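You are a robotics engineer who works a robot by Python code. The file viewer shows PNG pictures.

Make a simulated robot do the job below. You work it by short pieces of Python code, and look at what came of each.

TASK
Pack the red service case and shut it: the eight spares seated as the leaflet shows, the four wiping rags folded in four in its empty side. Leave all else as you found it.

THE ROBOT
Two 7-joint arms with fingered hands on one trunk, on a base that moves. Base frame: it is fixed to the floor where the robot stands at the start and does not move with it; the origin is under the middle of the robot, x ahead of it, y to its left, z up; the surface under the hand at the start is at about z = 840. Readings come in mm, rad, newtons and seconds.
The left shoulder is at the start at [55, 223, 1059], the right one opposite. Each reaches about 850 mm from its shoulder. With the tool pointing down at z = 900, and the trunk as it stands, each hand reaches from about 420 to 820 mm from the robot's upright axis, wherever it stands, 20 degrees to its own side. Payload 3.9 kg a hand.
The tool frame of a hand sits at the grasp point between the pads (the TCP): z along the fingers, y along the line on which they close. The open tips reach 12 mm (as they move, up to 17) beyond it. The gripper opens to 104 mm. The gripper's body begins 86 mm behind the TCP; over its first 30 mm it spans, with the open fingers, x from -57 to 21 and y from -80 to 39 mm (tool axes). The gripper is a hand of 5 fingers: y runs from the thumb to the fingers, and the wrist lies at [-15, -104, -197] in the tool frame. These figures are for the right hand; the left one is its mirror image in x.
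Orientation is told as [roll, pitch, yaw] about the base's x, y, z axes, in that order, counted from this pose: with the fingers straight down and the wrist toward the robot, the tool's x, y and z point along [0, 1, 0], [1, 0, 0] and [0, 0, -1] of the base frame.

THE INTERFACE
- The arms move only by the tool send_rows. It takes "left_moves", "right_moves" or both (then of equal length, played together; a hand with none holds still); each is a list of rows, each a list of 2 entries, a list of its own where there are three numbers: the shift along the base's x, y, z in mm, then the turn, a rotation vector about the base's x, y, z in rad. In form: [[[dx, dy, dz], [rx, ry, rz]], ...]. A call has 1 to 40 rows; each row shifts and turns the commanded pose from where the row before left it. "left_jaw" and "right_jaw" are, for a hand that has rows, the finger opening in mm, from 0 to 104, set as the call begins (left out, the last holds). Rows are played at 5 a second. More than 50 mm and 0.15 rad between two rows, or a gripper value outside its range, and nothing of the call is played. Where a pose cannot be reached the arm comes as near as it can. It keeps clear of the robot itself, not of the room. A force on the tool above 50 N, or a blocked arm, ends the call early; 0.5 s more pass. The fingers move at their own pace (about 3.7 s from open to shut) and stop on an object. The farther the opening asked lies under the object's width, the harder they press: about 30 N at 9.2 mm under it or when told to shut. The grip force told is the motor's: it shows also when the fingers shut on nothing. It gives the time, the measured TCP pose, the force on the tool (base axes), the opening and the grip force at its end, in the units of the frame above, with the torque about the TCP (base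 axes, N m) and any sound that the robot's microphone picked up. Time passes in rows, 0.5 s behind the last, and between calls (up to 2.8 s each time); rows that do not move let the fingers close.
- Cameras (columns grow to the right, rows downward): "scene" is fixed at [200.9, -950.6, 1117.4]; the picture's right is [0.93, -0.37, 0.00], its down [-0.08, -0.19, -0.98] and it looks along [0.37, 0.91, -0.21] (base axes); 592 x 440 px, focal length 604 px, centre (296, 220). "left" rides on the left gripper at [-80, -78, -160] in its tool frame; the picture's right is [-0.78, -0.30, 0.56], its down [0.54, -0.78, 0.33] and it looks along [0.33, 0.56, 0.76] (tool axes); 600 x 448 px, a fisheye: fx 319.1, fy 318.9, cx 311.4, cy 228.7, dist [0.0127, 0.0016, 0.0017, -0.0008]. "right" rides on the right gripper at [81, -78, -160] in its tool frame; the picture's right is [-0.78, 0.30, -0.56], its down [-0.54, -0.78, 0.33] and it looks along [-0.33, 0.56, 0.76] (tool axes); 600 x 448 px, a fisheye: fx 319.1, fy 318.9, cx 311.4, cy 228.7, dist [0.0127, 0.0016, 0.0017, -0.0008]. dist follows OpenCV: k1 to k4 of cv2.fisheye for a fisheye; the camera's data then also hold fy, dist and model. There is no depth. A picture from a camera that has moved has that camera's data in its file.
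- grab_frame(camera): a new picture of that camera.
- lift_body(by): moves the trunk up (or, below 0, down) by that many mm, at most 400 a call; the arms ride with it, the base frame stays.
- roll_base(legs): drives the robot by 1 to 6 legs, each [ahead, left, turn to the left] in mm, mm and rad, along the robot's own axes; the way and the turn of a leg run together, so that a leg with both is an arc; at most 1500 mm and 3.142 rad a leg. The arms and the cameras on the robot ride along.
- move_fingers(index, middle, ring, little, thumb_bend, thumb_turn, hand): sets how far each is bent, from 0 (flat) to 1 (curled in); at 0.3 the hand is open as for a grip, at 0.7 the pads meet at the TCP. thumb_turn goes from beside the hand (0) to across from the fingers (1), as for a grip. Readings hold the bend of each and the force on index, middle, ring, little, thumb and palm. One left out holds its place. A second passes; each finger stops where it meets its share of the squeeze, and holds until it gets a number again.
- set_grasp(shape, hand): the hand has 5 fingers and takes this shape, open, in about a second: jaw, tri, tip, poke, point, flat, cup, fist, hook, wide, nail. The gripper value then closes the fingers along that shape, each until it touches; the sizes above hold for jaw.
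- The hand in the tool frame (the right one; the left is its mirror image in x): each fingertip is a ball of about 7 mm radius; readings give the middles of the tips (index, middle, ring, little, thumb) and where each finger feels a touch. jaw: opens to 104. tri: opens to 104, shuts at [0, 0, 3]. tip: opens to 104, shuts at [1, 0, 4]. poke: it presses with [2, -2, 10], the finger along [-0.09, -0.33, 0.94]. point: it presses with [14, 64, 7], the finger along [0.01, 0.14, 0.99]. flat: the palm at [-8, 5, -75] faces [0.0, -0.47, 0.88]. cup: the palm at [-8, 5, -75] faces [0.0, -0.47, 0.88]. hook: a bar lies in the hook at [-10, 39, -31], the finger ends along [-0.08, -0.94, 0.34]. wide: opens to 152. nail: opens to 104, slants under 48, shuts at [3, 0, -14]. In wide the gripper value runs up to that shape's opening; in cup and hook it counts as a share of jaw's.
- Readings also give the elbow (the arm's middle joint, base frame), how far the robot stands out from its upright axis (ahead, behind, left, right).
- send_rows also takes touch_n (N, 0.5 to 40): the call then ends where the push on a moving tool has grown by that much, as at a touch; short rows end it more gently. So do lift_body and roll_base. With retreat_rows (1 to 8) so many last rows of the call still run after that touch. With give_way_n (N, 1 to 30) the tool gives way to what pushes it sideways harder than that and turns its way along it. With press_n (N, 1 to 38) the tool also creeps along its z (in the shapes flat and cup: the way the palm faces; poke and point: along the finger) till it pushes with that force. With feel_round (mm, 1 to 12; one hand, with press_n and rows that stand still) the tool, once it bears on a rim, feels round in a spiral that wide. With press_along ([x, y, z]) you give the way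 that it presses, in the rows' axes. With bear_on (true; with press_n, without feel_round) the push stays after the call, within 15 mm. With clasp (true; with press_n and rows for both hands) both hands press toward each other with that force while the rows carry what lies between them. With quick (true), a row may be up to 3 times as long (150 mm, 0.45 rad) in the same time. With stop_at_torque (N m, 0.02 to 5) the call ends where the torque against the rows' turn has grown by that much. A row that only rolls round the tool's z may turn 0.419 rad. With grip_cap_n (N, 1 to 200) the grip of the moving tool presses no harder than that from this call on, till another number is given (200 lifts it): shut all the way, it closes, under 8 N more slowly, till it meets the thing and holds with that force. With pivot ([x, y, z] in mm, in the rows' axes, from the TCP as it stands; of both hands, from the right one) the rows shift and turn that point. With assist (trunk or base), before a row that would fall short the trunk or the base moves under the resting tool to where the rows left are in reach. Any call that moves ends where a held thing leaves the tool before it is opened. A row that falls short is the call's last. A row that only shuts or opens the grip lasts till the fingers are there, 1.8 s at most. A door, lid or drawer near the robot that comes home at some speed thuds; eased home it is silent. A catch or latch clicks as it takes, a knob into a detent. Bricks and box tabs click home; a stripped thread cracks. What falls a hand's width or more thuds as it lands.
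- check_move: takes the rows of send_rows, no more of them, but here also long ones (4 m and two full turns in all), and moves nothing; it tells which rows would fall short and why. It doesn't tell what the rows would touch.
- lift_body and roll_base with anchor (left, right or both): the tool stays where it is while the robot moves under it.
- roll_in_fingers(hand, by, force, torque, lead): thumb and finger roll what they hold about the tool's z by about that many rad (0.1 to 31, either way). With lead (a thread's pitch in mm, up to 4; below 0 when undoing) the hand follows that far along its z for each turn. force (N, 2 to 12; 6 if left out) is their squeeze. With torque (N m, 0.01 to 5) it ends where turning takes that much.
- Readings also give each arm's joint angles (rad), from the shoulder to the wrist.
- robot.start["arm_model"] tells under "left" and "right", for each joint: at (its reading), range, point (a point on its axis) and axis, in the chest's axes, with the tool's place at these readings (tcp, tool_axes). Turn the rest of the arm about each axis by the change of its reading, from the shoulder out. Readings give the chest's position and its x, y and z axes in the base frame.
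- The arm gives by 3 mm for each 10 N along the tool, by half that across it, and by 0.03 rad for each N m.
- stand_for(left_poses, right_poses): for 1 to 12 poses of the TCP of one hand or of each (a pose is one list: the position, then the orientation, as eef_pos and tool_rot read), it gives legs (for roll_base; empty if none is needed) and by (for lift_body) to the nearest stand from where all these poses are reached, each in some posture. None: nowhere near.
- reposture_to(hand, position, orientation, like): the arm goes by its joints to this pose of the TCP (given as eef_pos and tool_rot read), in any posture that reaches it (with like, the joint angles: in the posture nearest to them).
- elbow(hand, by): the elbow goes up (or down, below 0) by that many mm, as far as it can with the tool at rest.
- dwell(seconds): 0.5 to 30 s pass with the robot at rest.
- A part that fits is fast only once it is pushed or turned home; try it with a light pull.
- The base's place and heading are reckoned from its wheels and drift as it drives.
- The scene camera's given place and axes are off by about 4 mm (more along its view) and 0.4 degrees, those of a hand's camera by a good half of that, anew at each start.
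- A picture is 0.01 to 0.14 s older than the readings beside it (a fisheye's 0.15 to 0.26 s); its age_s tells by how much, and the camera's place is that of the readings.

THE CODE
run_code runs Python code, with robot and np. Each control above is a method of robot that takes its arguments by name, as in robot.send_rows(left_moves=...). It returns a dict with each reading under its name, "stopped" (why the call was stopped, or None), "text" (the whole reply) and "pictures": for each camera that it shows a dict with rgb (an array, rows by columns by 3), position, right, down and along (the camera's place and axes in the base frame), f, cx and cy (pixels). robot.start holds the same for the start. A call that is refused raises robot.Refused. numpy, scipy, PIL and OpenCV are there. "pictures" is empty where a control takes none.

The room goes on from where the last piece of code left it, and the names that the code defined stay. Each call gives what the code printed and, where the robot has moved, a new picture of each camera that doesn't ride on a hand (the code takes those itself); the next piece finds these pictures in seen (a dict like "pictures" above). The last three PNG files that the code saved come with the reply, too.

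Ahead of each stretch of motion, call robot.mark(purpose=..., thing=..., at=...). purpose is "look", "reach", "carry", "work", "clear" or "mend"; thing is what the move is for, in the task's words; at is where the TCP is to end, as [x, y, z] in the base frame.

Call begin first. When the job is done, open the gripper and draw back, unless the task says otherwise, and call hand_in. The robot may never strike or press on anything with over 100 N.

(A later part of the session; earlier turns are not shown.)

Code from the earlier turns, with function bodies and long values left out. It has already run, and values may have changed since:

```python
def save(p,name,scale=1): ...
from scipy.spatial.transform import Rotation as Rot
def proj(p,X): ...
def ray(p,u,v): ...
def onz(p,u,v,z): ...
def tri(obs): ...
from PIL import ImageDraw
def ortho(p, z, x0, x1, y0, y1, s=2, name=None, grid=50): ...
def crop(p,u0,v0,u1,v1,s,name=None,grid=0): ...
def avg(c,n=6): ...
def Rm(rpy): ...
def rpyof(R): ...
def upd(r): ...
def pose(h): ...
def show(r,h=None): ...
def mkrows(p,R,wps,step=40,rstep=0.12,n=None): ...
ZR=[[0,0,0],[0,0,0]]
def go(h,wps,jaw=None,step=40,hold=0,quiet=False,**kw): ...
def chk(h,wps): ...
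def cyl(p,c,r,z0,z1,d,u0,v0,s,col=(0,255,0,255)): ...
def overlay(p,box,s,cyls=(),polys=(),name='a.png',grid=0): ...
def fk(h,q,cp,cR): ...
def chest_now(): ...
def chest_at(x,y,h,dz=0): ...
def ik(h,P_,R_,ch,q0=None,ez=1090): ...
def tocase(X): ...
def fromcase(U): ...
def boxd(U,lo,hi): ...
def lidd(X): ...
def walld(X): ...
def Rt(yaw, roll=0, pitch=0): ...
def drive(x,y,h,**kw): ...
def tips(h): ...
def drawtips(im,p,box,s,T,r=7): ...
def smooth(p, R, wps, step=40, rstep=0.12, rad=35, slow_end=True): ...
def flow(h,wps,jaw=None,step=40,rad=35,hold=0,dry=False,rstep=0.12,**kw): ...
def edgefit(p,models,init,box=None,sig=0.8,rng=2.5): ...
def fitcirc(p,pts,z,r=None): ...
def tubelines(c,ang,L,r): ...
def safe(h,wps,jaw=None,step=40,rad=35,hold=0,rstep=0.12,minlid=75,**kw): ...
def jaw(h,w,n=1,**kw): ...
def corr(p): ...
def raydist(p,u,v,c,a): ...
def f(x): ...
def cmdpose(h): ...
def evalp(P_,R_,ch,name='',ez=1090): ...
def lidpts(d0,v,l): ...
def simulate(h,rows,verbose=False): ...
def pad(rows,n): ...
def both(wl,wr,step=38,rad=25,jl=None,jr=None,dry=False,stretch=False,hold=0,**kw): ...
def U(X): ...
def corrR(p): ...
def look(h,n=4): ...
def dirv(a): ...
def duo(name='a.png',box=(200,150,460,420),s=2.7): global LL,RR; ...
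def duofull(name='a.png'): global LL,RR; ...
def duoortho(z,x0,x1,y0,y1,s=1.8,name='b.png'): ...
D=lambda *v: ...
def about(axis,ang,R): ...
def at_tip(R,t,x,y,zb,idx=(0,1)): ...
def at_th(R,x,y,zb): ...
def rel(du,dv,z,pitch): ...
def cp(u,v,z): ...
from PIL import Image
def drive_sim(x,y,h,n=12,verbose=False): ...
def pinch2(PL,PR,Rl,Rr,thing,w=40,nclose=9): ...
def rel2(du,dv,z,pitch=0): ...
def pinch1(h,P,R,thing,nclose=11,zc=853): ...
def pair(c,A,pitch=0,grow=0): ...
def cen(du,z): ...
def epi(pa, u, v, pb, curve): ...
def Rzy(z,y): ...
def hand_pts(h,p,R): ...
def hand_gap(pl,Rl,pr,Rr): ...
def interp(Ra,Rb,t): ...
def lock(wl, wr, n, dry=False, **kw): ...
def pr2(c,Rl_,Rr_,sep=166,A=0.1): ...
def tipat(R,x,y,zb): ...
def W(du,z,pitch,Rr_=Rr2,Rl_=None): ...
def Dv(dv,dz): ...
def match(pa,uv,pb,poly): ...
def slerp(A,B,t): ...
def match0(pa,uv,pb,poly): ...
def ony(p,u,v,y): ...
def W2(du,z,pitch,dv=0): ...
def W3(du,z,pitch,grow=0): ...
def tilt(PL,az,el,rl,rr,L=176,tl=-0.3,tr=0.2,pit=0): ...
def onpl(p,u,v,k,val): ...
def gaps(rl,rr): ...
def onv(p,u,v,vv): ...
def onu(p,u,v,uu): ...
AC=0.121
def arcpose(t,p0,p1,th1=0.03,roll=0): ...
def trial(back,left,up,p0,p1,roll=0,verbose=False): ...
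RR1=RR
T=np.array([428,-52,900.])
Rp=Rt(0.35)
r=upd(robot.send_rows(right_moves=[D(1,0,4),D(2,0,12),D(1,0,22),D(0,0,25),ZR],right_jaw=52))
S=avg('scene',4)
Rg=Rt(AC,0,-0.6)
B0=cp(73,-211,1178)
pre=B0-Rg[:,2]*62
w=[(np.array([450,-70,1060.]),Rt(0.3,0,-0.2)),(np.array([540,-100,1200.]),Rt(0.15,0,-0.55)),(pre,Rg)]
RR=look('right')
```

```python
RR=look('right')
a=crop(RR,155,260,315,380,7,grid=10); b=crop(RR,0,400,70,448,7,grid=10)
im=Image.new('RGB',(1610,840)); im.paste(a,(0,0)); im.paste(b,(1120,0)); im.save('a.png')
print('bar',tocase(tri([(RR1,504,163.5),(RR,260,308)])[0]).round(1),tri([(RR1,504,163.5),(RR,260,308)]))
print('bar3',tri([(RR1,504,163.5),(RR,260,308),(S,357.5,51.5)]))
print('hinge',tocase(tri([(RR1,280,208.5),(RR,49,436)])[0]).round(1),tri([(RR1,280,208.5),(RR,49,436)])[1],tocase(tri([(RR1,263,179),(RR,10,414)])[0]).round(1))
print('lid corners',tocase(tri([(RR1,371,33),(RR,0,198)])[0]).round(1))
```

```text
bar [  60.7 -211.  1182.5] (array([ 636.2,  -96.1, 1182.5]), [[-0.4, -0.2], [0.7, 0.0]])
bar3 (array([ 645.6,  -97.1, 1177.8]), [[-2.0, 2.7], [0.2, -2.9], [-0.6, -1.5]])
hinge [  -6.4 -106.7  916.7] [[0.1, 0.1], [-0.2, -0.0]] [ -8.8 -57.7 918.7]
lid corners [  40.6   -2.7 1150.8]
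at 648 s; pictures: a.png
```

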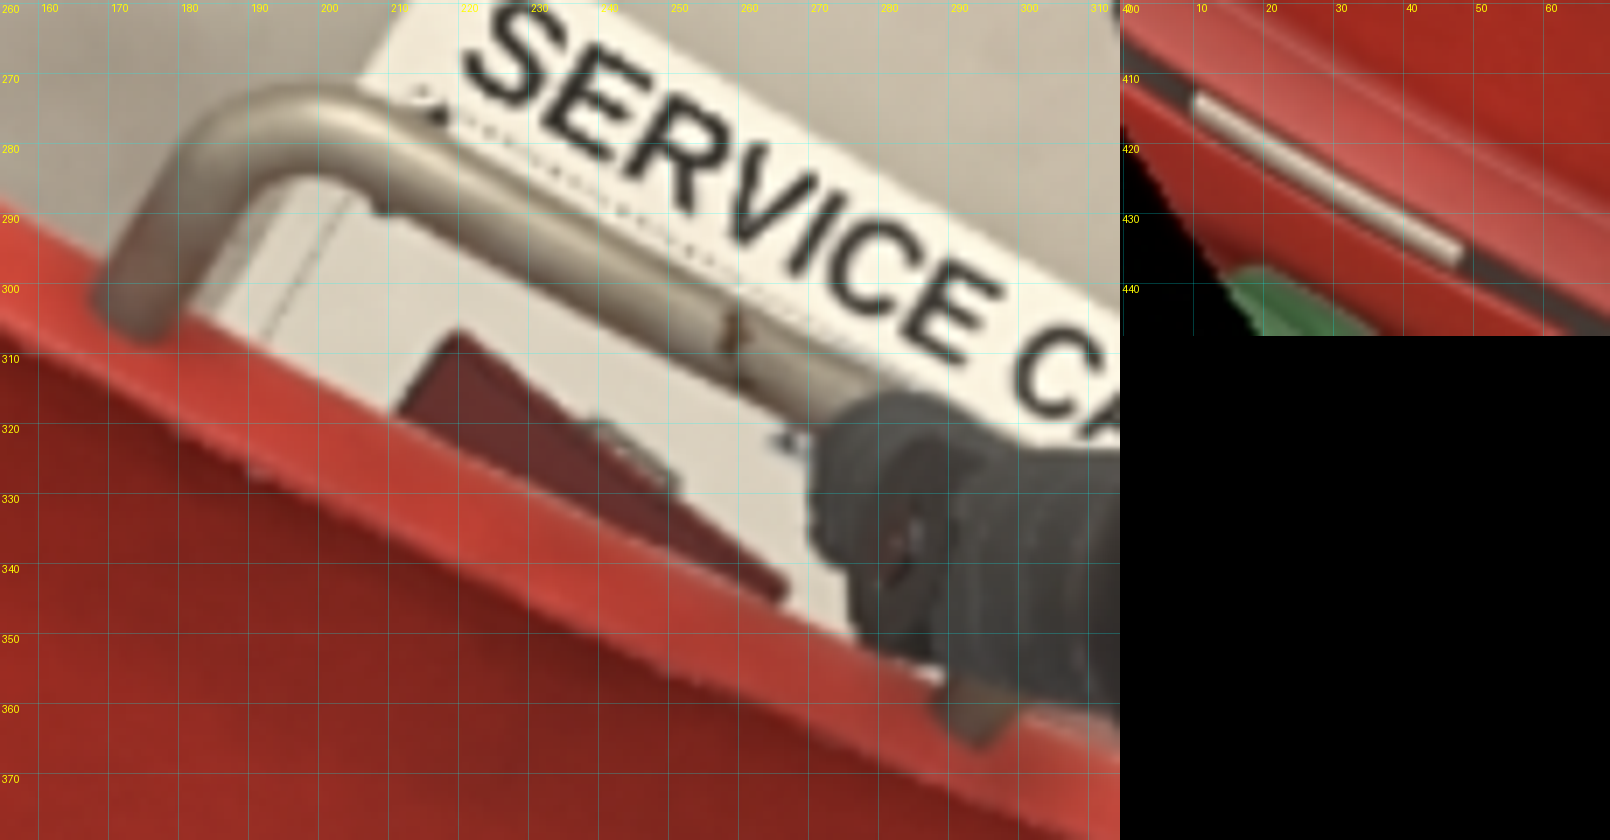

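```python
S=avg('scene',4)
T_=tips('right'); im=crop(S,300,0,400,80,12,grid=10); d=ImageDraw.Draw(im)
for t in T_:
    u_,v_=proj(S,t); x,y=(u_-300+.5)*12,(v_+.5)*12; rr_=7*604/np.linalg.norm(t-S['position'])*12
    d.ellipse([x-rr_,y-rr_,x+rr_,y+rr_],outline=(255,0,0))
for X,c_ in((cp(73,-211,1178),(0,255,0)),(cp(60.7,-211,1182.5),(0,0,255))):
    u_,v_=proj(S,X); x,y=(u_-300+.5)*12,(v_+.5)*12; d.ellipse([x-6,y-6,x+6,y+6],fill=c_)
im.save('a.png')
im=crop(RR,240,220,400,380,6); d=ImageDraw.Draw(im)
for t in T_:
    u_,v_=proj(RR,t); x,y=(u_-240+.5)*6,(v_-220+.5)*6; rr_=7*319/np.linalg.norm(t-RR['position'])*6
    d.ellipse([x-rr_,y-rr_,x+rr_,y+rr_],outline=(255,0,0))
im.save('b.png')
```

```text
at 648 s; pictures: a.png, b.png
```

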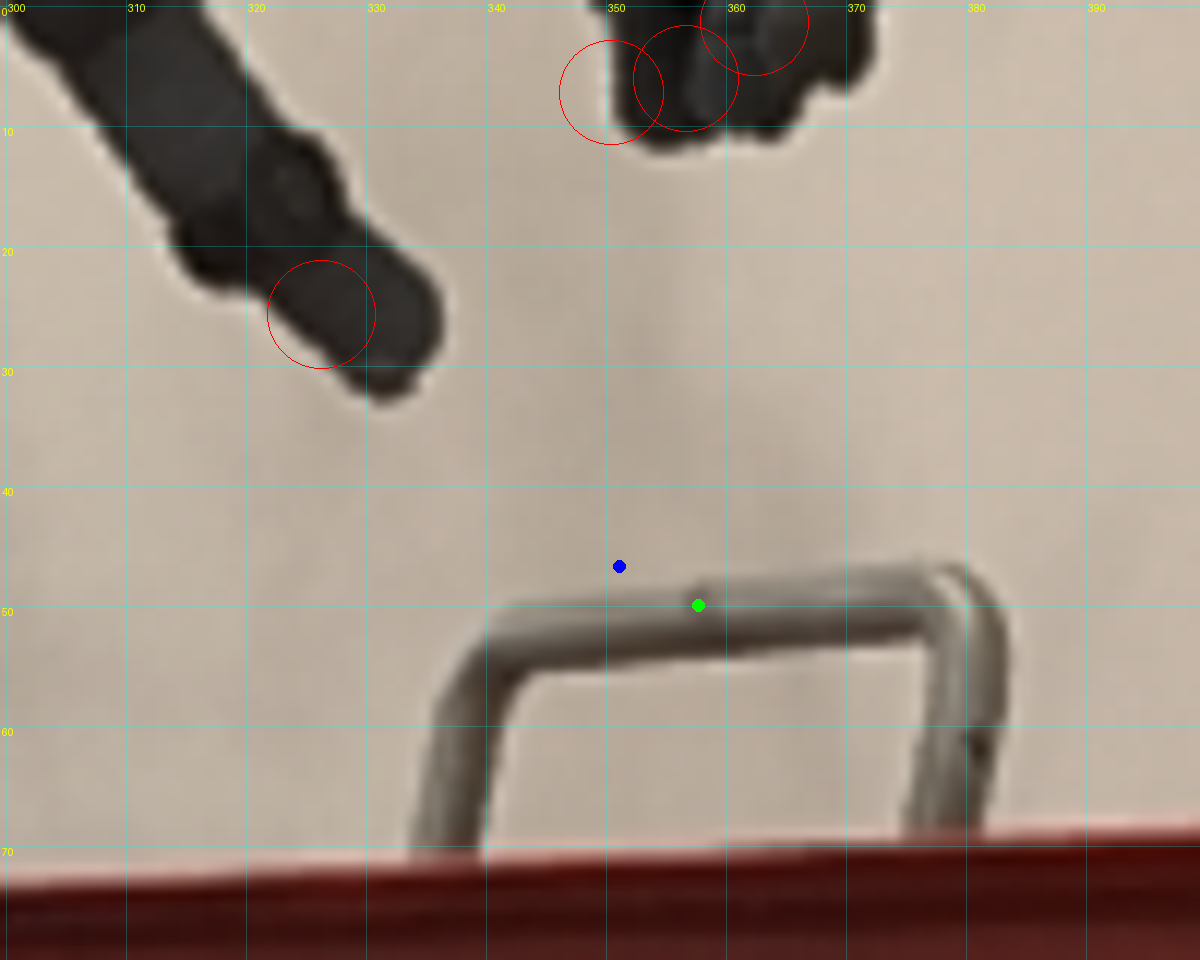

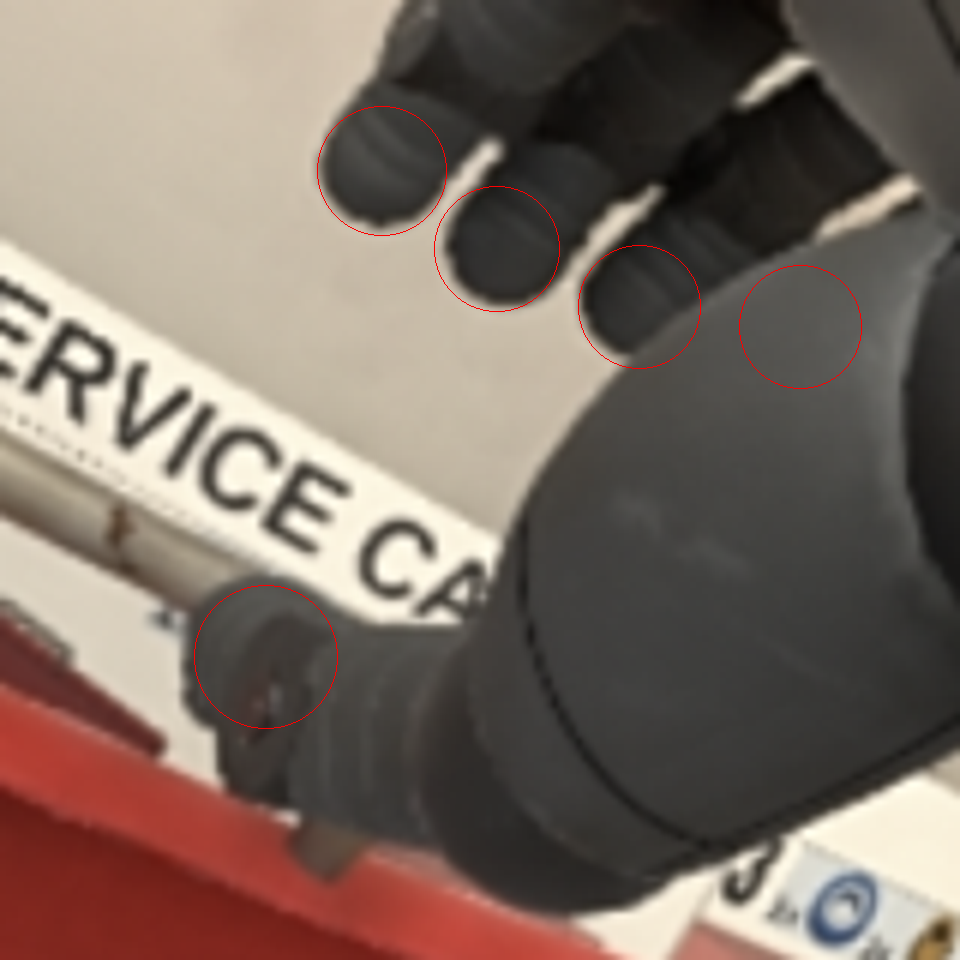

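```python
B1,e=tri([(RR1,504,163.5),(RR,260,308),(S,352.5,50.2)]); print(tocase(B1).round(1),e)
B2,e=tri([(RR,260,308),(S,352.5,50.2)]); print(tocase(B2).round(1),e)
for obs in ([(RR1,280,208.5),(RR,48,436),(S,282.5,212)],[(RR1,263,179),(RR,10,414),(S,268,207.5)]):
    H,e=tri(obs); print('hinge',tocase(H).round(1),e)
print('FL rim',tocase(onz(RR1,82,182,911)).round(1),'BR rim',tocase(onz(RR1,393,400,911)).round(1),'BL rim',tocase(onz(RR1,241,146,911)).round(1))
print('scene hinge right',onv(S,380-5,246-1,-375))
```

```text
[  63.5 -211.5 1180. ] [[-1.8, 1.1], [-0.5, -0.2], [0.3, -1.8]]
[  63.7 -211.7 1178.5] [[-1.3, 1.0], [0.5, -0.7]]
hinge [  -4.7 -106.   913.9] [[-0.4, 0.3], [0.7, -0.9], [-0.6, -0.1]]
hinge [ -6.7 -56.5 914.3] [[-0.7, 0.8], [-0.1, -0.8], [0.1, -0.5]]
FL rim [-2.444e+02  7.000e-01  9.110e+02] BR rim [   1.  -434.6  911. ] BL rim [ -7.9   7.7 911. ]
scene hinge right [  -5.6 -375.   916.2]
at 648 s; pictures: none, as the robot has not moved
```

```python
AH=0.138; BAR=cp(63.6,-211.5,1179); HNG=cp(-3,-211.5,912)
eh=dirv(AH); Rg=Rt(AH,0,-0.58)
G=BAR+Rg[:,2]*4+dirv(AH+np.pi/2)*4
print(BAR.round(),G.round())
flow('right',[(G-Rg[:,2]*35,Rg),(G,Rg)],step=12,dry=True)
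flow('right',[(G-Rg[:,2]*35,Rg),(G,Rg)],step=12,rad=8,jaw=27,hold=1,touch_n=4)
RR=look('right'); S=avg('scene',3)
a=crop(RR,220,200,400,380,4.5); b=crop(S,315,10,405,100,9)
im=Image.new('RGB',(1620,810)); im.paste(a,(0,0)); im.paste(b,(810,0)); im.save('a.png')
```

```text
[ 639.  -96. 1179.] [ 641.  -92. 1176.]
sim gaps: arm-lid 194 cam-lid 181 hand-lid 17 wall 191; end elbow [ 176. -161. 1155.] [ 1.76  0.53 -0.92  0.66  1.   -0.82  0.03]
6 every row is in reach
t 651.7 stopped: None
right pos [ 640.9  -92.  1176.2] rot [-0.002 -0.578  0.133] F [0.1, -0.7, -0.7] w 29.0 gf 0.1 ff [0.0, 0.0, 0.1, 0.1, 0.0, 0.0]
   q [1.754, 0.529, -0.916, 0.682, 0.979, -0.833, 0.054] elb [175.0, -164.0, 1154.0]
  >> right joints allow a turn about the tool's z of: [1.047, -0.175]
at 652 s; pictures: scene, a.png
```

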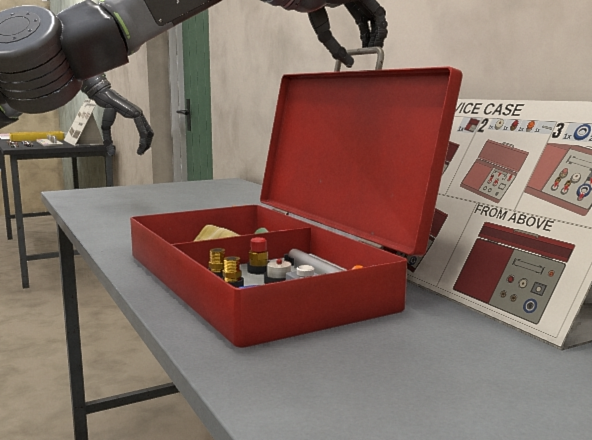

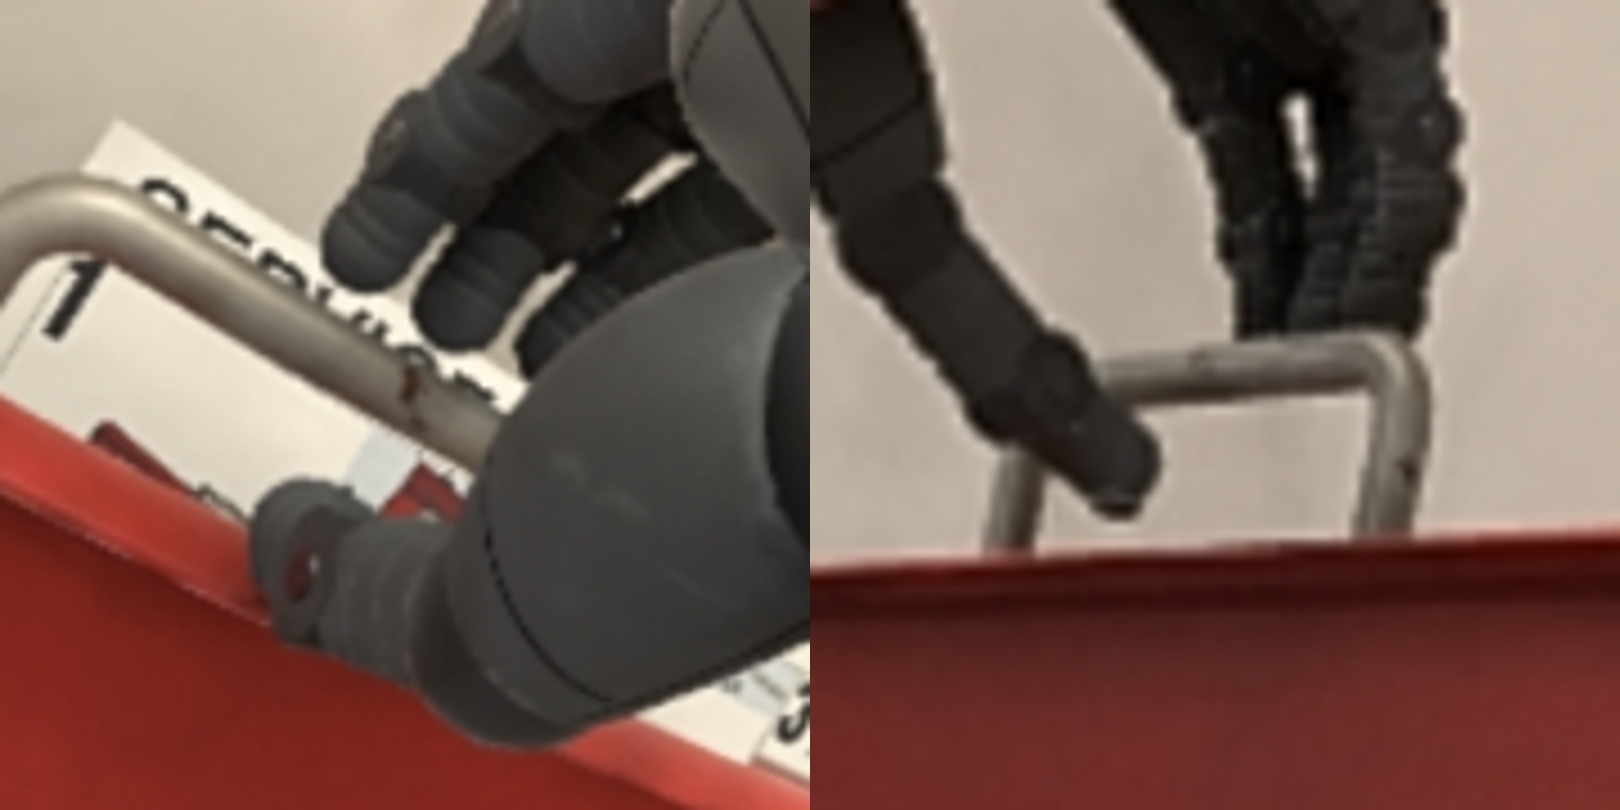

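```python
p,R=pose('right'); d=R[:,2]*2.5+R[:,1]*1.0
robot.mark(purpose='work',thing='red service case (grip lid handle)',at=(p+d).tolist())
r=upd(robot.send_rows(right_moves=[[d.tolist(),[0,0,0]]]+[ZR]*7,right_jaw=0,grip_cap_n=14)); show(r,'right')
p,R=pose('right'); print(((tips('right')-p)@R).round(1), r['right_touch'] if 'right_touch' in r else '')
RR=look('right'); S=avg('scene',3)
a=crop(RR,220,200,400,380,4.5); b=crop(S,315,10,405,100,9)
im=Image.new('RGB',(1620,810)); im.paste(a,(0,0)); im.paste(b,(810,0)); im.save('a.png')
```

```text
t 654.5 stopped: None
right pos [ 643.2  -92.4 1173. ] rot [-0.005 -0.576  0.134] F [-0.5, -0.6, -2.3] w 3.5 gf 13.5 ff [5.9, 2.4, 0.7, 1.5, 11.6, 0.0]
   q [1.752, 0.524, -0.916, 0.674, 0.979, -0.827, 0.047] elb [176.0, -162.0, 1154.0]
  >> right joints allow a turn about the tool's z of: [1.047, -0.175]
[[  4.5   5.6   3.1]
 [ -9.3   6.7   3.2]
 [-27.9  10.2  -0.3]
 [-43.2   6.8 -12.5]
 [  0.3  -8.1   2.2]] [[5.2, 4.4, -1.9], [-10.2, 2.9, -1.1], [-27.8, 4.3, -2.8], [-44.0, 3.3, -6.7], [0.2, -5.7, -3.2]]
at 654 s; pictures: scene, a.png
```

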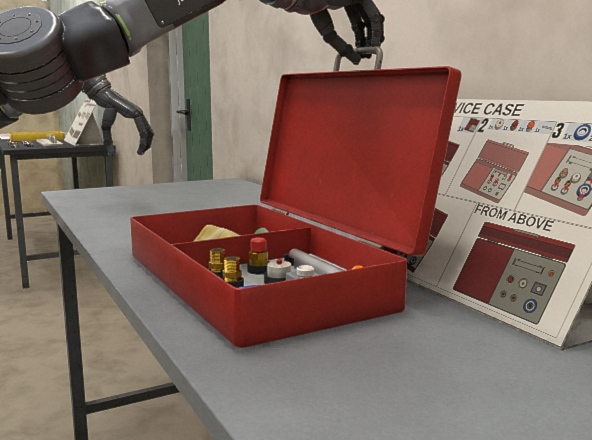

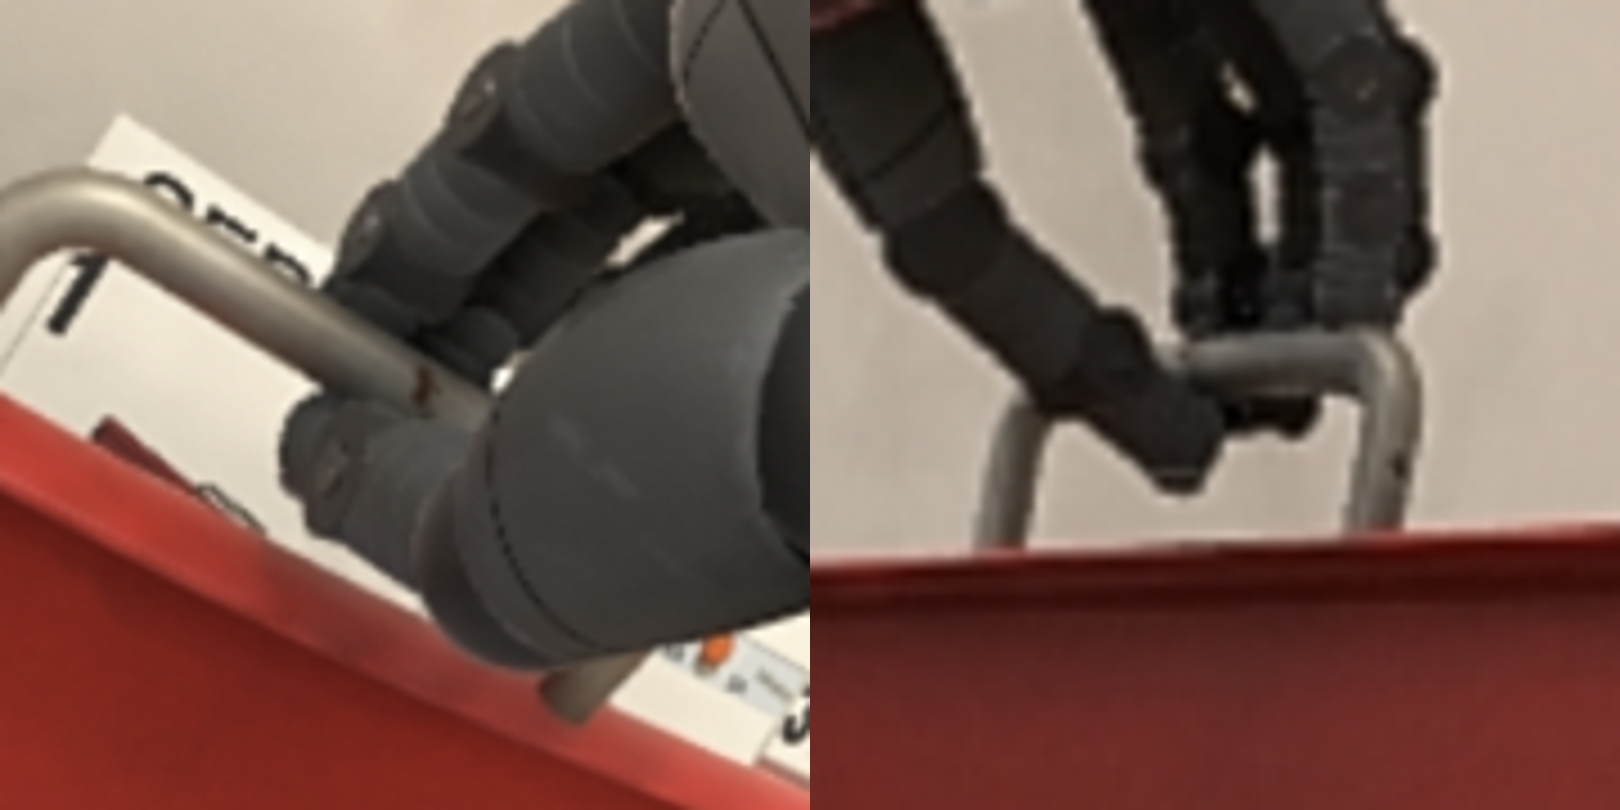

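```python
p,R=pose('right'); evh=dirv(AH+np.pi/2)
b0=p-R[:,2]*5; rel=b0-HNG; vv=rel@evh; RAD=np.hypot(rel@eh,rel[2]); TH0=np.arctan2(rel[2],-(rel@eh)); print(RAD,TH0,vv)
def AP(th,dr=0):
    t=(TH0-th)/TH0; R_=Rt(AH-0.004,0,-0.577-0.25*t)
    b=HNG+evh*vv-eh*(RAD+dr)*np.cos(th)+np.array([0,0,(RAD+dr)*np.sin(th)])
    return b+R_[:,2]*5,R_
def arcrows(ths,dr=0):
    p,R=pose('right'); rows=[]
    for th in ths:
        P_,R_=AP(th,dr); rows.append([(P_-p).tolist(),Rot.from_matrix(R_@R.T).as_rotvec().tolist()]); p,R=P_,R_
    return rows
allr=arcrows(np.linspace(TH0,0.03,26)[1:])
print(robot.check_move(right_moves=allr)['text'].split('\n')[0]); simulate('right',allr)
ths=TH0-np.cumsum([0.02,0.04,0.06,0.07,0.08,0.08,0.08,0.08,0.08,0.06,0.04])
robot.mark(purpose='work',thing='red service case (shut the lid)',at=AP(0.03)[0].tolist())
r=upd(robot.send_rows(right_moves=arcrows(ths))); show(r,'right'); print(ths[-1],r['right_ft_torque'])
p,R=pose('right'); print(((tips('right')-p)@R).round(1), r.get('right_touch'))
```

```text
273.68574192193944 1.8227441354663625 2.096592809210016
every row is in reach
sim gaps: arm-lid 209 cam-lid 196 hand-lid 33 wall 208; end elbow [ -89. -376. 1120.] [ 0.97  1.65 -1.49  2.3  -0.74 -0.8   2.15]
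t 657.0 stopped: None
right pos [ 461.5 -118.2 1156.4] rot [ 0.    -0.677  0.136] F [5.3, -1.6, -11.9] w 1.8 gf 13.8 ff [3.4, 1.6, 0.5, 0.9, 13.7, 0.0]
   q [1.445, 1.159, -0.857, 1.805, 0.855, -0.97, 0.654] elb [51.0, -324.0, 1096.0]
  >> right joints allow a turn about the tool's z of: [2.618, -3.142]
1.1327441354663625 [0.04, -0.15, 0.14]
[[  5.6   5.7   3.1]
 [ -9.9   6.6   2.9]
 [-28.2   9.1  -1.3]
 [-43.2   3.5 -11.7]
 [ -0.8 -10.3   3.1]] [[6.0, 2.2, -2.5], [-10.8, 2.0, -1.0], [-27.7, 2.8, -2.3], [-44.2, 2.5, -7.5], [0.0, -5.7, -2.7]]
at 657 s; pictures: scene
```

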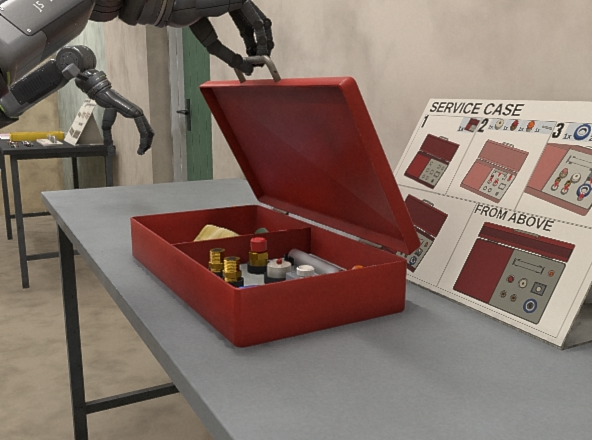

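```python
th=ths[-1]; ths=th-np.cumsum([0.01,0.04,0.07,0.08,0.08,0.08,0.08,0.06,0.04])
r=upd(robot.send_rows(right_moves=arcrows(ths,-3.8))); show(r,'right'); th=ths[-1]
def frt(r,th):
    F=np.array(r['right_ft_force'])-[0.2,-0.6,-0.7]; er=-eh*np.cos(th)+[0,0,np.sin(th)]; et=-eh*np.sin(th)-[0,0,np.cos(th)]
    print('th %.2f radial %.1f closing %.1f side %.1f'%(th,F@er,F@et,F@evh))
frt(r,th)
p,R=pose('right'); print(((tips('right')-p)@R).round(1), r.get('right_touch'))
```

```text
t 659.2 stopped: None
right pos [ 354.7 -132.7 1063.1] rot [-0.004 -0.749  0.141] F [7.8, -2.6, -7.5] w 2.5 gf 14.1 ff [3.3, 1.7, 1.5, 2.4, 11.7, 0.0]
   q [1.084, 1.623, -0.918, 2.272, 0.396, -0.682, 1.286] elb [-82.0, -376.0, 1126.0]
  >> right joints allow a turn about the tool's z of: [2.094, -0.349]
th 0.59 radial -9.8 closing 1.6 side -3.0
[[  4.5   6.2   2.9]
 [ -9.9   6.6   2.9]
 [-27.1   8.9  -0.9]
 [-42.    6.  -13. ]
 [ -0.1  -8.7   1.8]] [[6.2, 3.9, -3.2], [-10.9, 3.8, -1.3], [-26.5, 4.6, -3.1], [-44.1, 4.5, -8.3], [-0.4, -4.9, -4.3]]
at 659 s; pictures: scene
```

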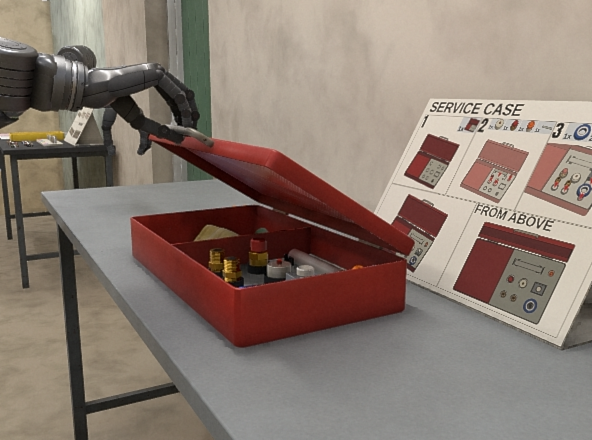

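```python
ths=th-np.cumsum([0.01,0.04,0.07,0.08,0.08,0.07,0.06,0.04,0.025])
p,R=pose('right'); rows=[]
for t_ in ths:
    P_,R_=AP(t_,-(5.2*(np.cos(t_)-np.cos(TH0))+2.9*(np.sin(TH0)-np.sin(t_)))); P_=P_-evh*0.5
    rows.append([(P_-p).tolist(),Rot.from_matrix(R_@R.T).as_rotvec().tolist()]); p,R=P_,R_
r=upd(robot.send_rows(right_moves=rows)); show(r,'right'); th=ths[-1]; frt(r,th)
p,R=pose('right'); print(((tips('right')-p)@R).round(1), r.get('right_touch'))
S=avg('scene',3); crop(S,100,150,430,360,4,'a.png')
```

```text
t 661.5 stopped: None
right pos [ 311.5 -139.   942.1] rot [-0.01  -0.815  0.14 ] F [-2.5, -4.2, -2.2] w 2.2 gf 13.7 ff [3.7, 0.3, 0.4, 8.2, 12.4, 0.0]
   q [0.923, 1.67, -1.333, 2.328, -0.586, -0.761, 2.037] elb [-94.0, -377.0, 1127.0]
  >> right joints allow a turn about the tool's z of: [1.92, -0.524]
th 0.12 radial 3.0 closing 1.9 side -3.2
[[  6.2   4.6   2. ]
 [-10.8   4.2   2.2]
 [-26.7   8.   -0.9]
 [-42.    6.  -13. ]
 [ -0.3  -7.    2. ]] [[5.1, 0.5, -3.4], None, [-26.5, 3.6, -5.2], [-41.6, 3.0, -10.7], [1.0, -5.0, -5.3]]
at 662 s; pictures: scene, a.png
```

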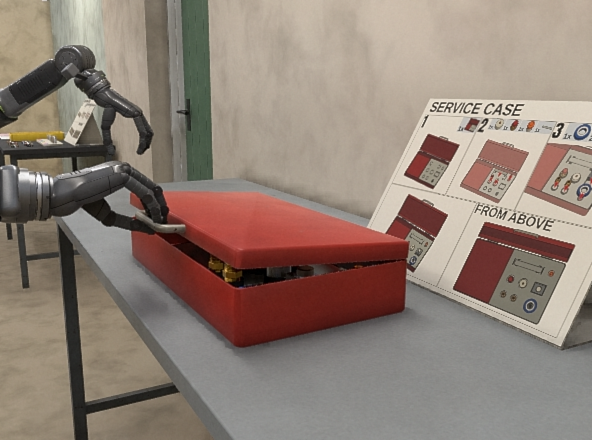

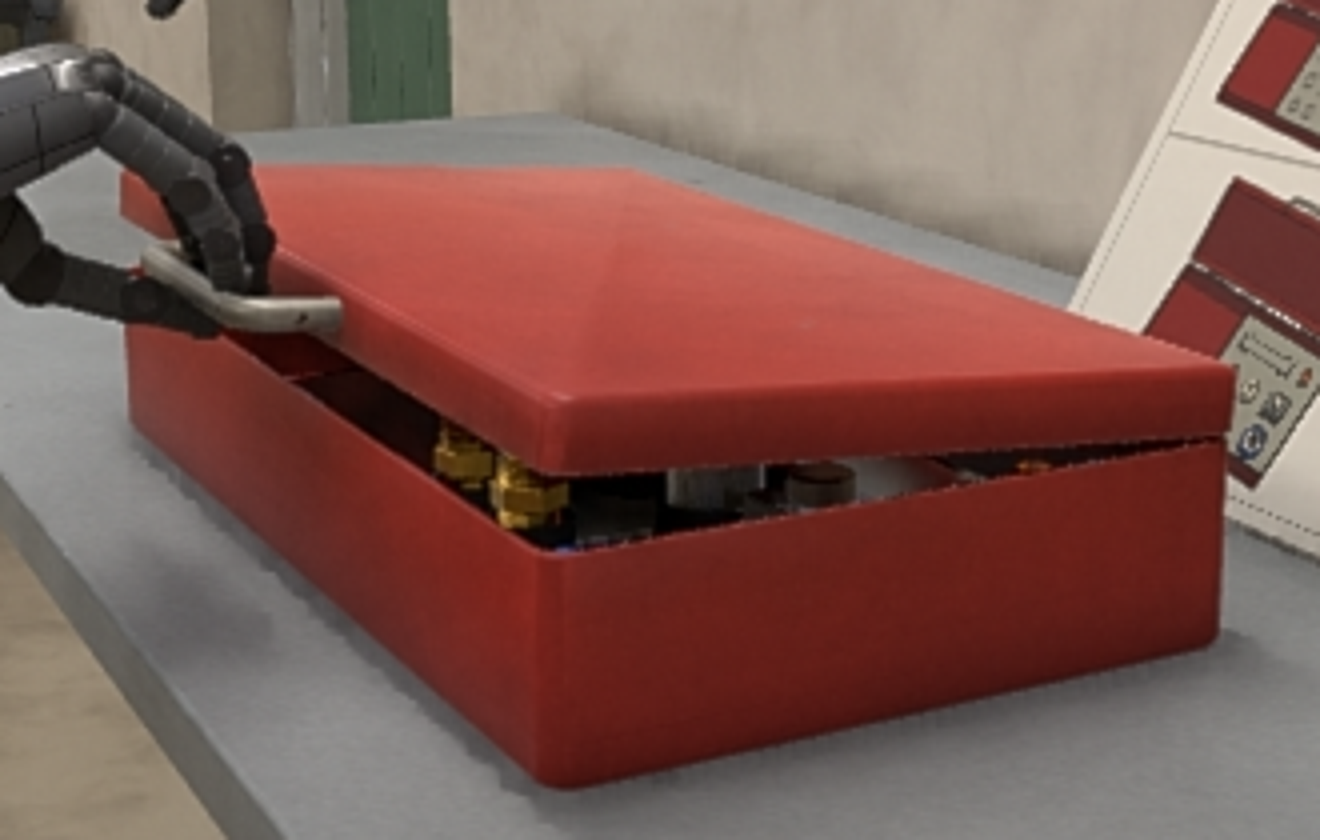

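```python
def Du(du,dz): 
    q=eh*du; return D(float(q[0]),float(q[1]),dz)
rows=[Du(-0.9,-5),Du(-0.7,-5),Du(-0.5,-5),Du(-0.3,-4),Du(-0.2,-3),Du(-0.1,-2),Du(0,-2),Du(0,-2),Du(0,-1.5),Du(0,-1.5)]
r=upd(robot.send_rows(right_moves=rows,touch_n=6)); show(r,'right'); print(r['text'][:900])
S=avg('scene',3); crop(S,100,150,430,360,4,'a.png')
```

```text
t 663.8 stopped: stopped in row 9 (right hand): the force on the tool changed by as much as was asked; the commanded pose now lies on the row's line, as far along as the tool got
right pos [ 309.6 -139.3  920.7] rot [-0.021 -0.813  0.145] F [0.9, -3.4, -2.6] w 2.5 gf 14.1 ff [3.8, 1.2, 0.9, 7.3, 11.8, 0.0]
   q [0.887, 1.641, -1.372, 2.306, -0.677, -0.798, 2.082] elb [-88.0, -377.0, 1120.0]
  >> right joints allow a turn about the tool's z of: [1.92, -0.698]
  >> stopped in row 9 (right hand): the force on the tool changed by as much as was asked; the commanded pose now lies on the row's line, as far along as the tool got
time: 663.8
left_eef_pos: [345.2, 478.1, 984.7]
left_tool_rot: [0.002, 0.003, -0.344]
left_ft_force: [0.1, -0.4, -0.4]
left_ft_torque: [0.05, -0.02, 0.02]
left_gripper_width: 49.8
left_gripper_force: 0.0
left_shape: jaw
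left_bend: [0.51, 0.51, 0.51, 0.51, 0.51, 1.0]
left_finger forces: [0.0, 0.0, 0.1, 0.0, 0.1, 0.1]
left_fingertips: [[-5.8, 31.9, 4.5], [10.6, 31.8, 4.0], [27.8, 32.1, 0.1], [42.9, 34.3, -11.7], [0.4, -33.2, 2.8]]
left_joint angles: [1.297, 0.798, -0.796, 1.611, 1.201, -1.436, 0.15]
left_elbow: [9.0, 642.9, 1042.0]
right_eef_pos: [309.6, -139.3, 920.7]
right_tool_rot: [-0.021, -0.813, 0.145]
right_ft_force: [0.9, -3.4, -2.6]
right_ft_torque: [-0.25, -0.16, 0.05]
right_gripper_width: 2.5
right_gripper_force: 14.1
right_shape: jaw
right_bend: [0.71, 0.71, 0.7, 0.71, 0.69, 1.0]
right_finger forces: [3.8, 1.2, 0.9, 7.3, 11.8, 0.0]
right_fingertips: [[6.2, 4.6, 2.0], [-9.9, 2.8
at 664 s; pictures: scene, a.png
```

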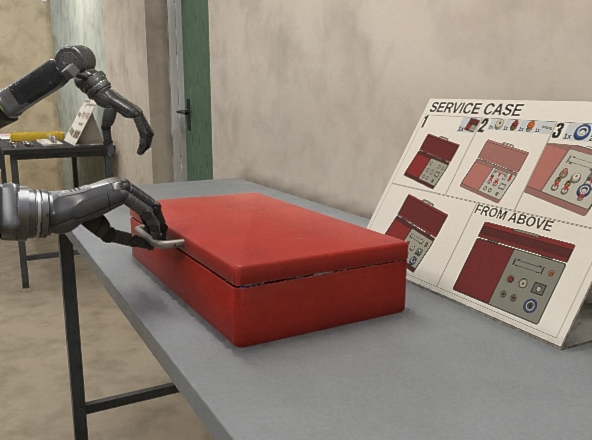

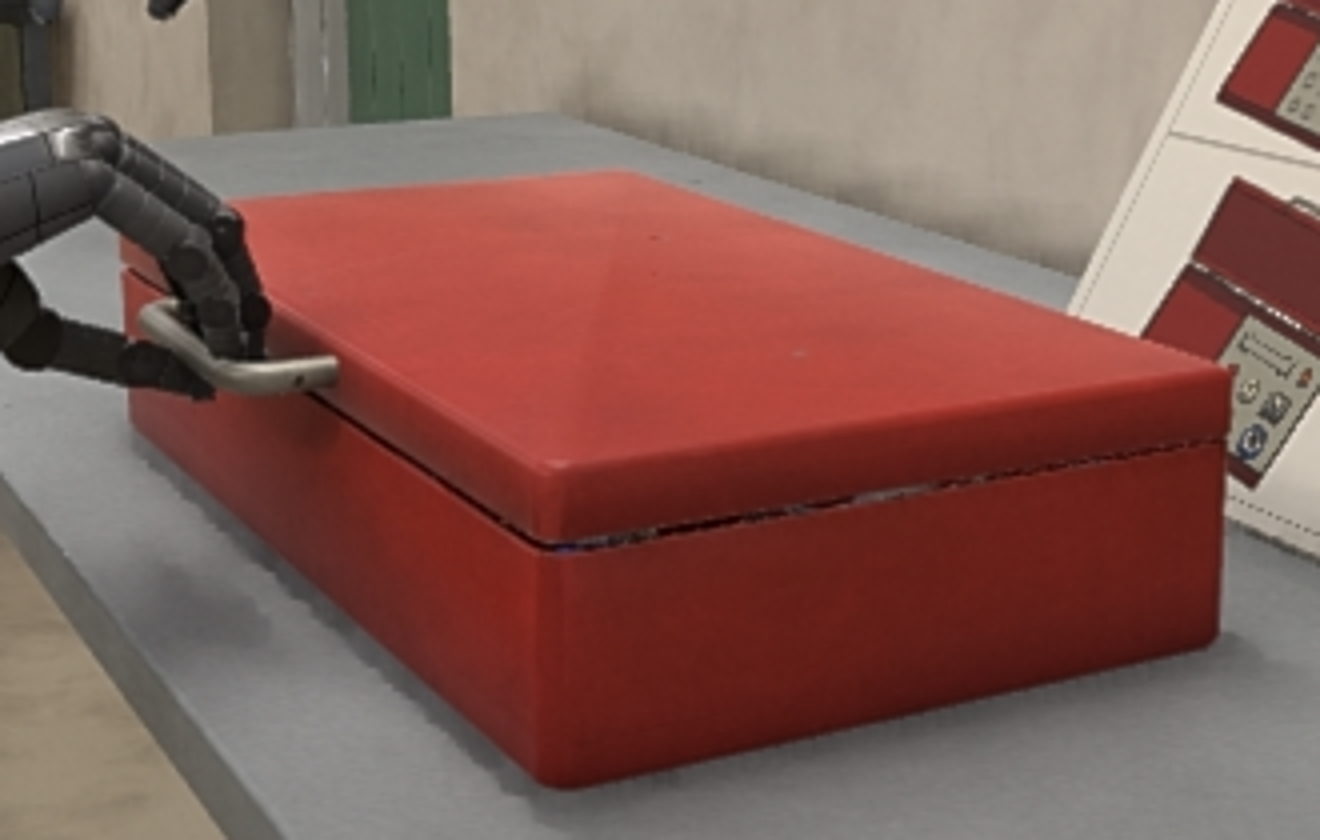

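```python
r=upd(robot.send_rows(right_moves=[D(0,0,-1.5),D(0,0,-1.5)]+[ZR]*5,press_n=10,press_along=[0,0,-1])); show(r,'right')
print([l for l in r['text'].split('\n') if 'sound' in l.lower() or 'click' in l.lower() or 'thud' in l.lower()])
S=avg('scene',3); crop(S,100,150,430,360,4,'a.png')
```

```text
t 665.4 stopped: None
right pos [ 309.9 -139.1  918.1] rot [-0.016 -0.815  0.141] F [-1.6, -3.3, 0.0] w 2.0 gf 14.0 ff [3.7, 0.4, 1.0, 9.2, 12.1, 0.0]
   q [0.883, 1.634, -1.375, 2.297, -0.689, -0.801, 2.094] elb [-86.0, -376.0, 1118.0]
  >> right joints allow a turn about the tool's z of: [1.92, -0.698]
[]
at 665 s; pictures: scene, a.png
```

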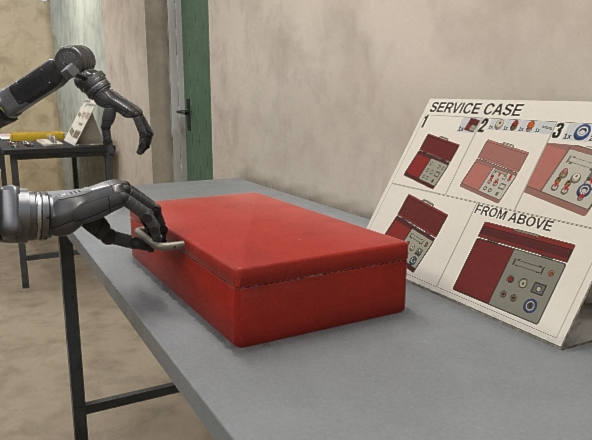

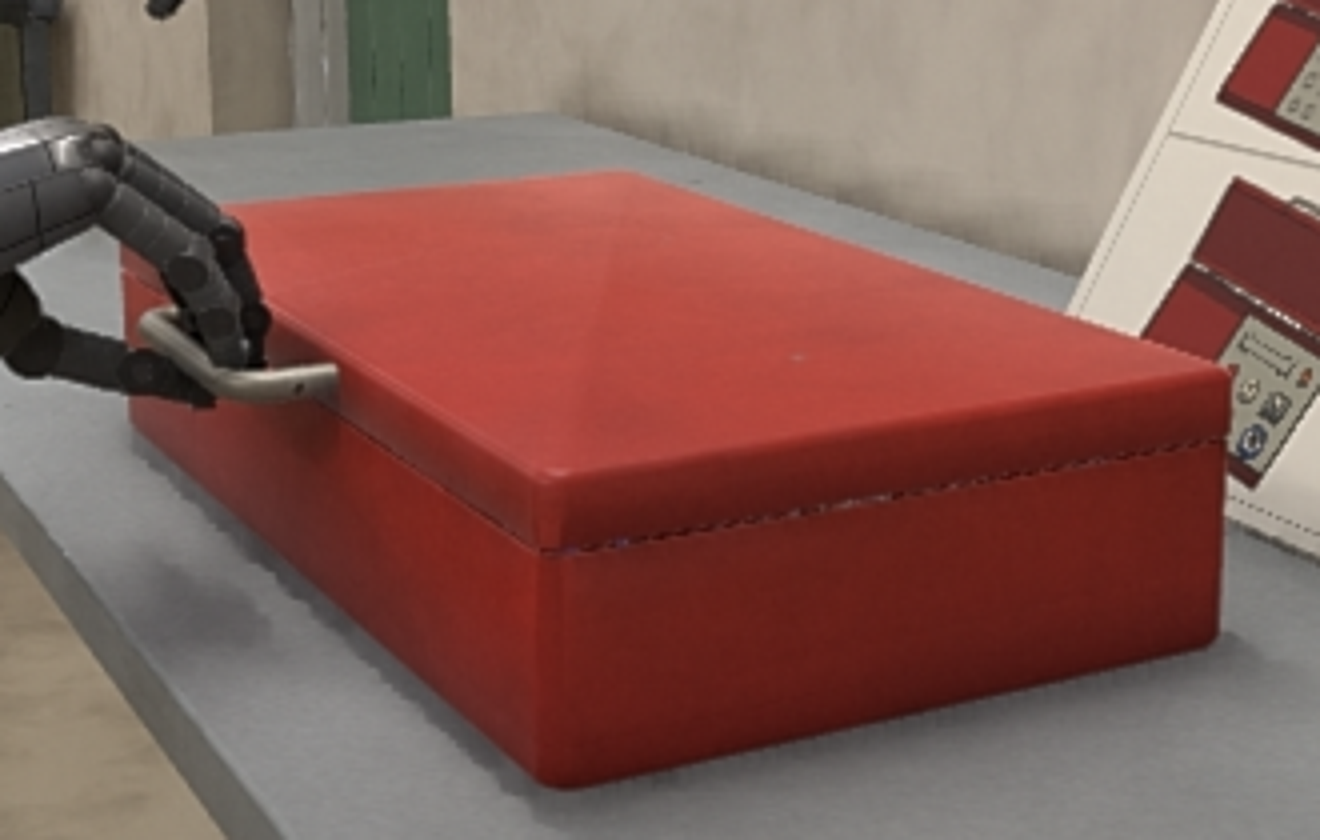

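```python
print('\n'.join(l for l in r['text'].split('\n') if not l.startswith('left_')))
crop(S,215,235,415,300,8,'a.png')
```

```text
time: 665.4
right_eef_pos: [309.9, -139.1, 918.1]
right_tool_rot: [-0.016, -0.815, 0.141]
right_ft_force: [-1.6, -3.3, 0.0]
right_mean force: [-1.17, -3.45, -0.95]
right_ft_torque: [-0.35, -0.21, 0.04]
right_gripper_width: 2.0
right_gripper_force: 14.0
right_shape: jaw
right_bend: [0.71, 0.71, 0.7, 0.71, 0.69, 1.0]
right_finger forces: [3.7, 0.4, 1.0, 9.2, 12.1, 0.0]
right_fingertips: [[6.1, 3.4, 2.5], [-9.9, 2.8, 2.5], [-27.0, 6.0, -0.3], [-42.0, 6.0, -13.0], [0.2, -8.2, 2.1]]
right_touch: [[5.6, 0.5, -2.0], [-10.1, 0.9, -4.2], [-28.0, 1.9, -4.6], [-43.6, 3.3, -11.5], [0.6, -5.0, -4.7]]
right_joint angles: [0.883, 1.634, -1.375, 2.297, -0.689, -0.801, 2.094]
right_elbow: [-86.0, -376.0, 1118.0]
right joints allow a turn about the tool's z of: [1.92, -0.698]
trunk travel left (down, up): [-233.0, 158.0]
robot x, y, heading: [-196.1, 161.7, 0.132]
stands out: [650.0, 400.0, 530.0, 620.0]
chest position: [-198.6, 163.8, 1117.8]
chest axes: [[0.9874, 0.1295, -0.0908], [-0.13, 0.9915, 0.0009], [0.0902, 0.0109, 0.9959]]
at 665 s; pictures: a.png
```

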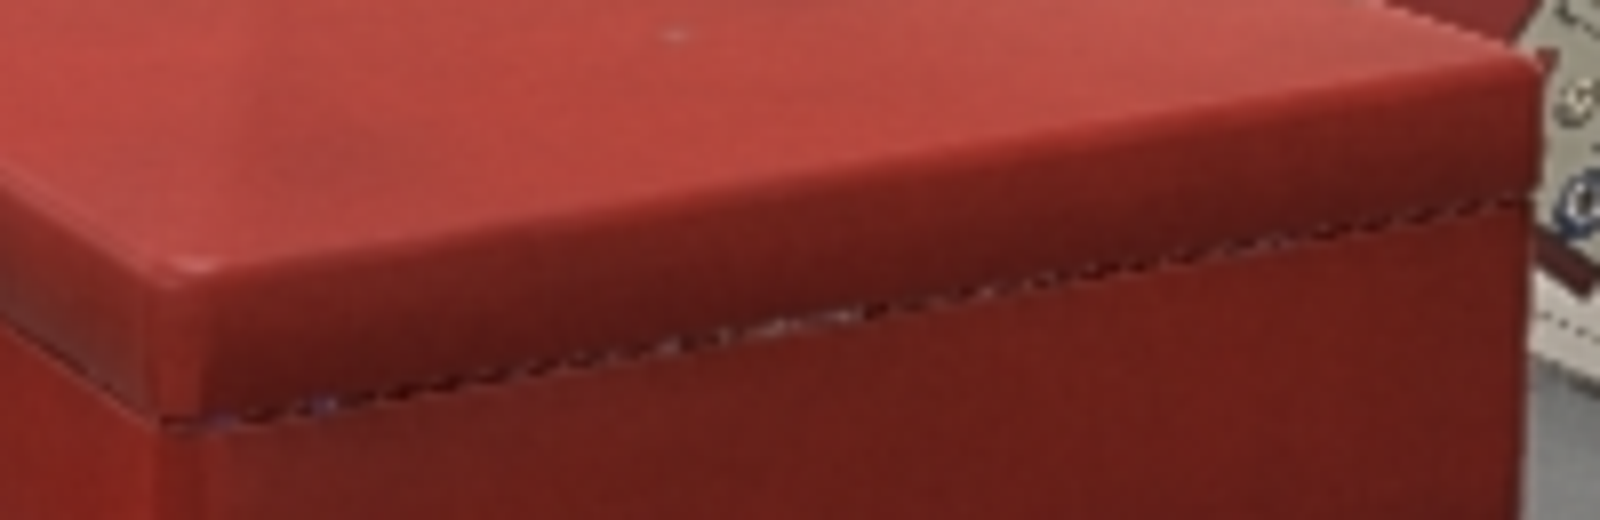

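```python
r=upd(robot.send_rows(right_moves=[D(0,0,-1.5)]*4+[ZR],touch_n=12)); show(r,'right')
print([l for l in r['text'].split('\n') if not l.startswith(('left_','right_'))])
S=avg('scene',3); crop(S,215,235,415,300,8,'a.png')
```

```text
t 666.7 stopped: None
right pos [ 309.4 -139.4  916.9] rot [-0.025 -0.822  0.145] F [-0.9, -3.7, 8.6] w 1.0 gf 13.7 ff [5.5, 1.3, 1.5, 12.7, 10.7, 0.0]
   q [0.876, 1.63, -1.379, 2.292, -0.705, -0.81, 2.1] elb [-85.0, -376.0, 1117.0]
  >> right joints allow a turn about the tool's z of: [2.094, -0.698]
['time: 666.7', "right joints allow a turn about the tool's z of: [2.094, -0.698]", 'trunk travel left (down, up): [-233.0, 158.0]', 'robot x, y, heading: [-196.1, 161.7, 0.132]', 'stands out: [650.0, 400.0, 530.0, 620.0]', 'chest position: [-199.4, 164.3, 1117.9]', 'chest axes: [[0.9875, 0.1295, -0.0901], [-0.13, 0.9915, 0.0003], [0.0894, 0.0114, 0.9959]]']
at 667 s; pictures: scene, a.png
```

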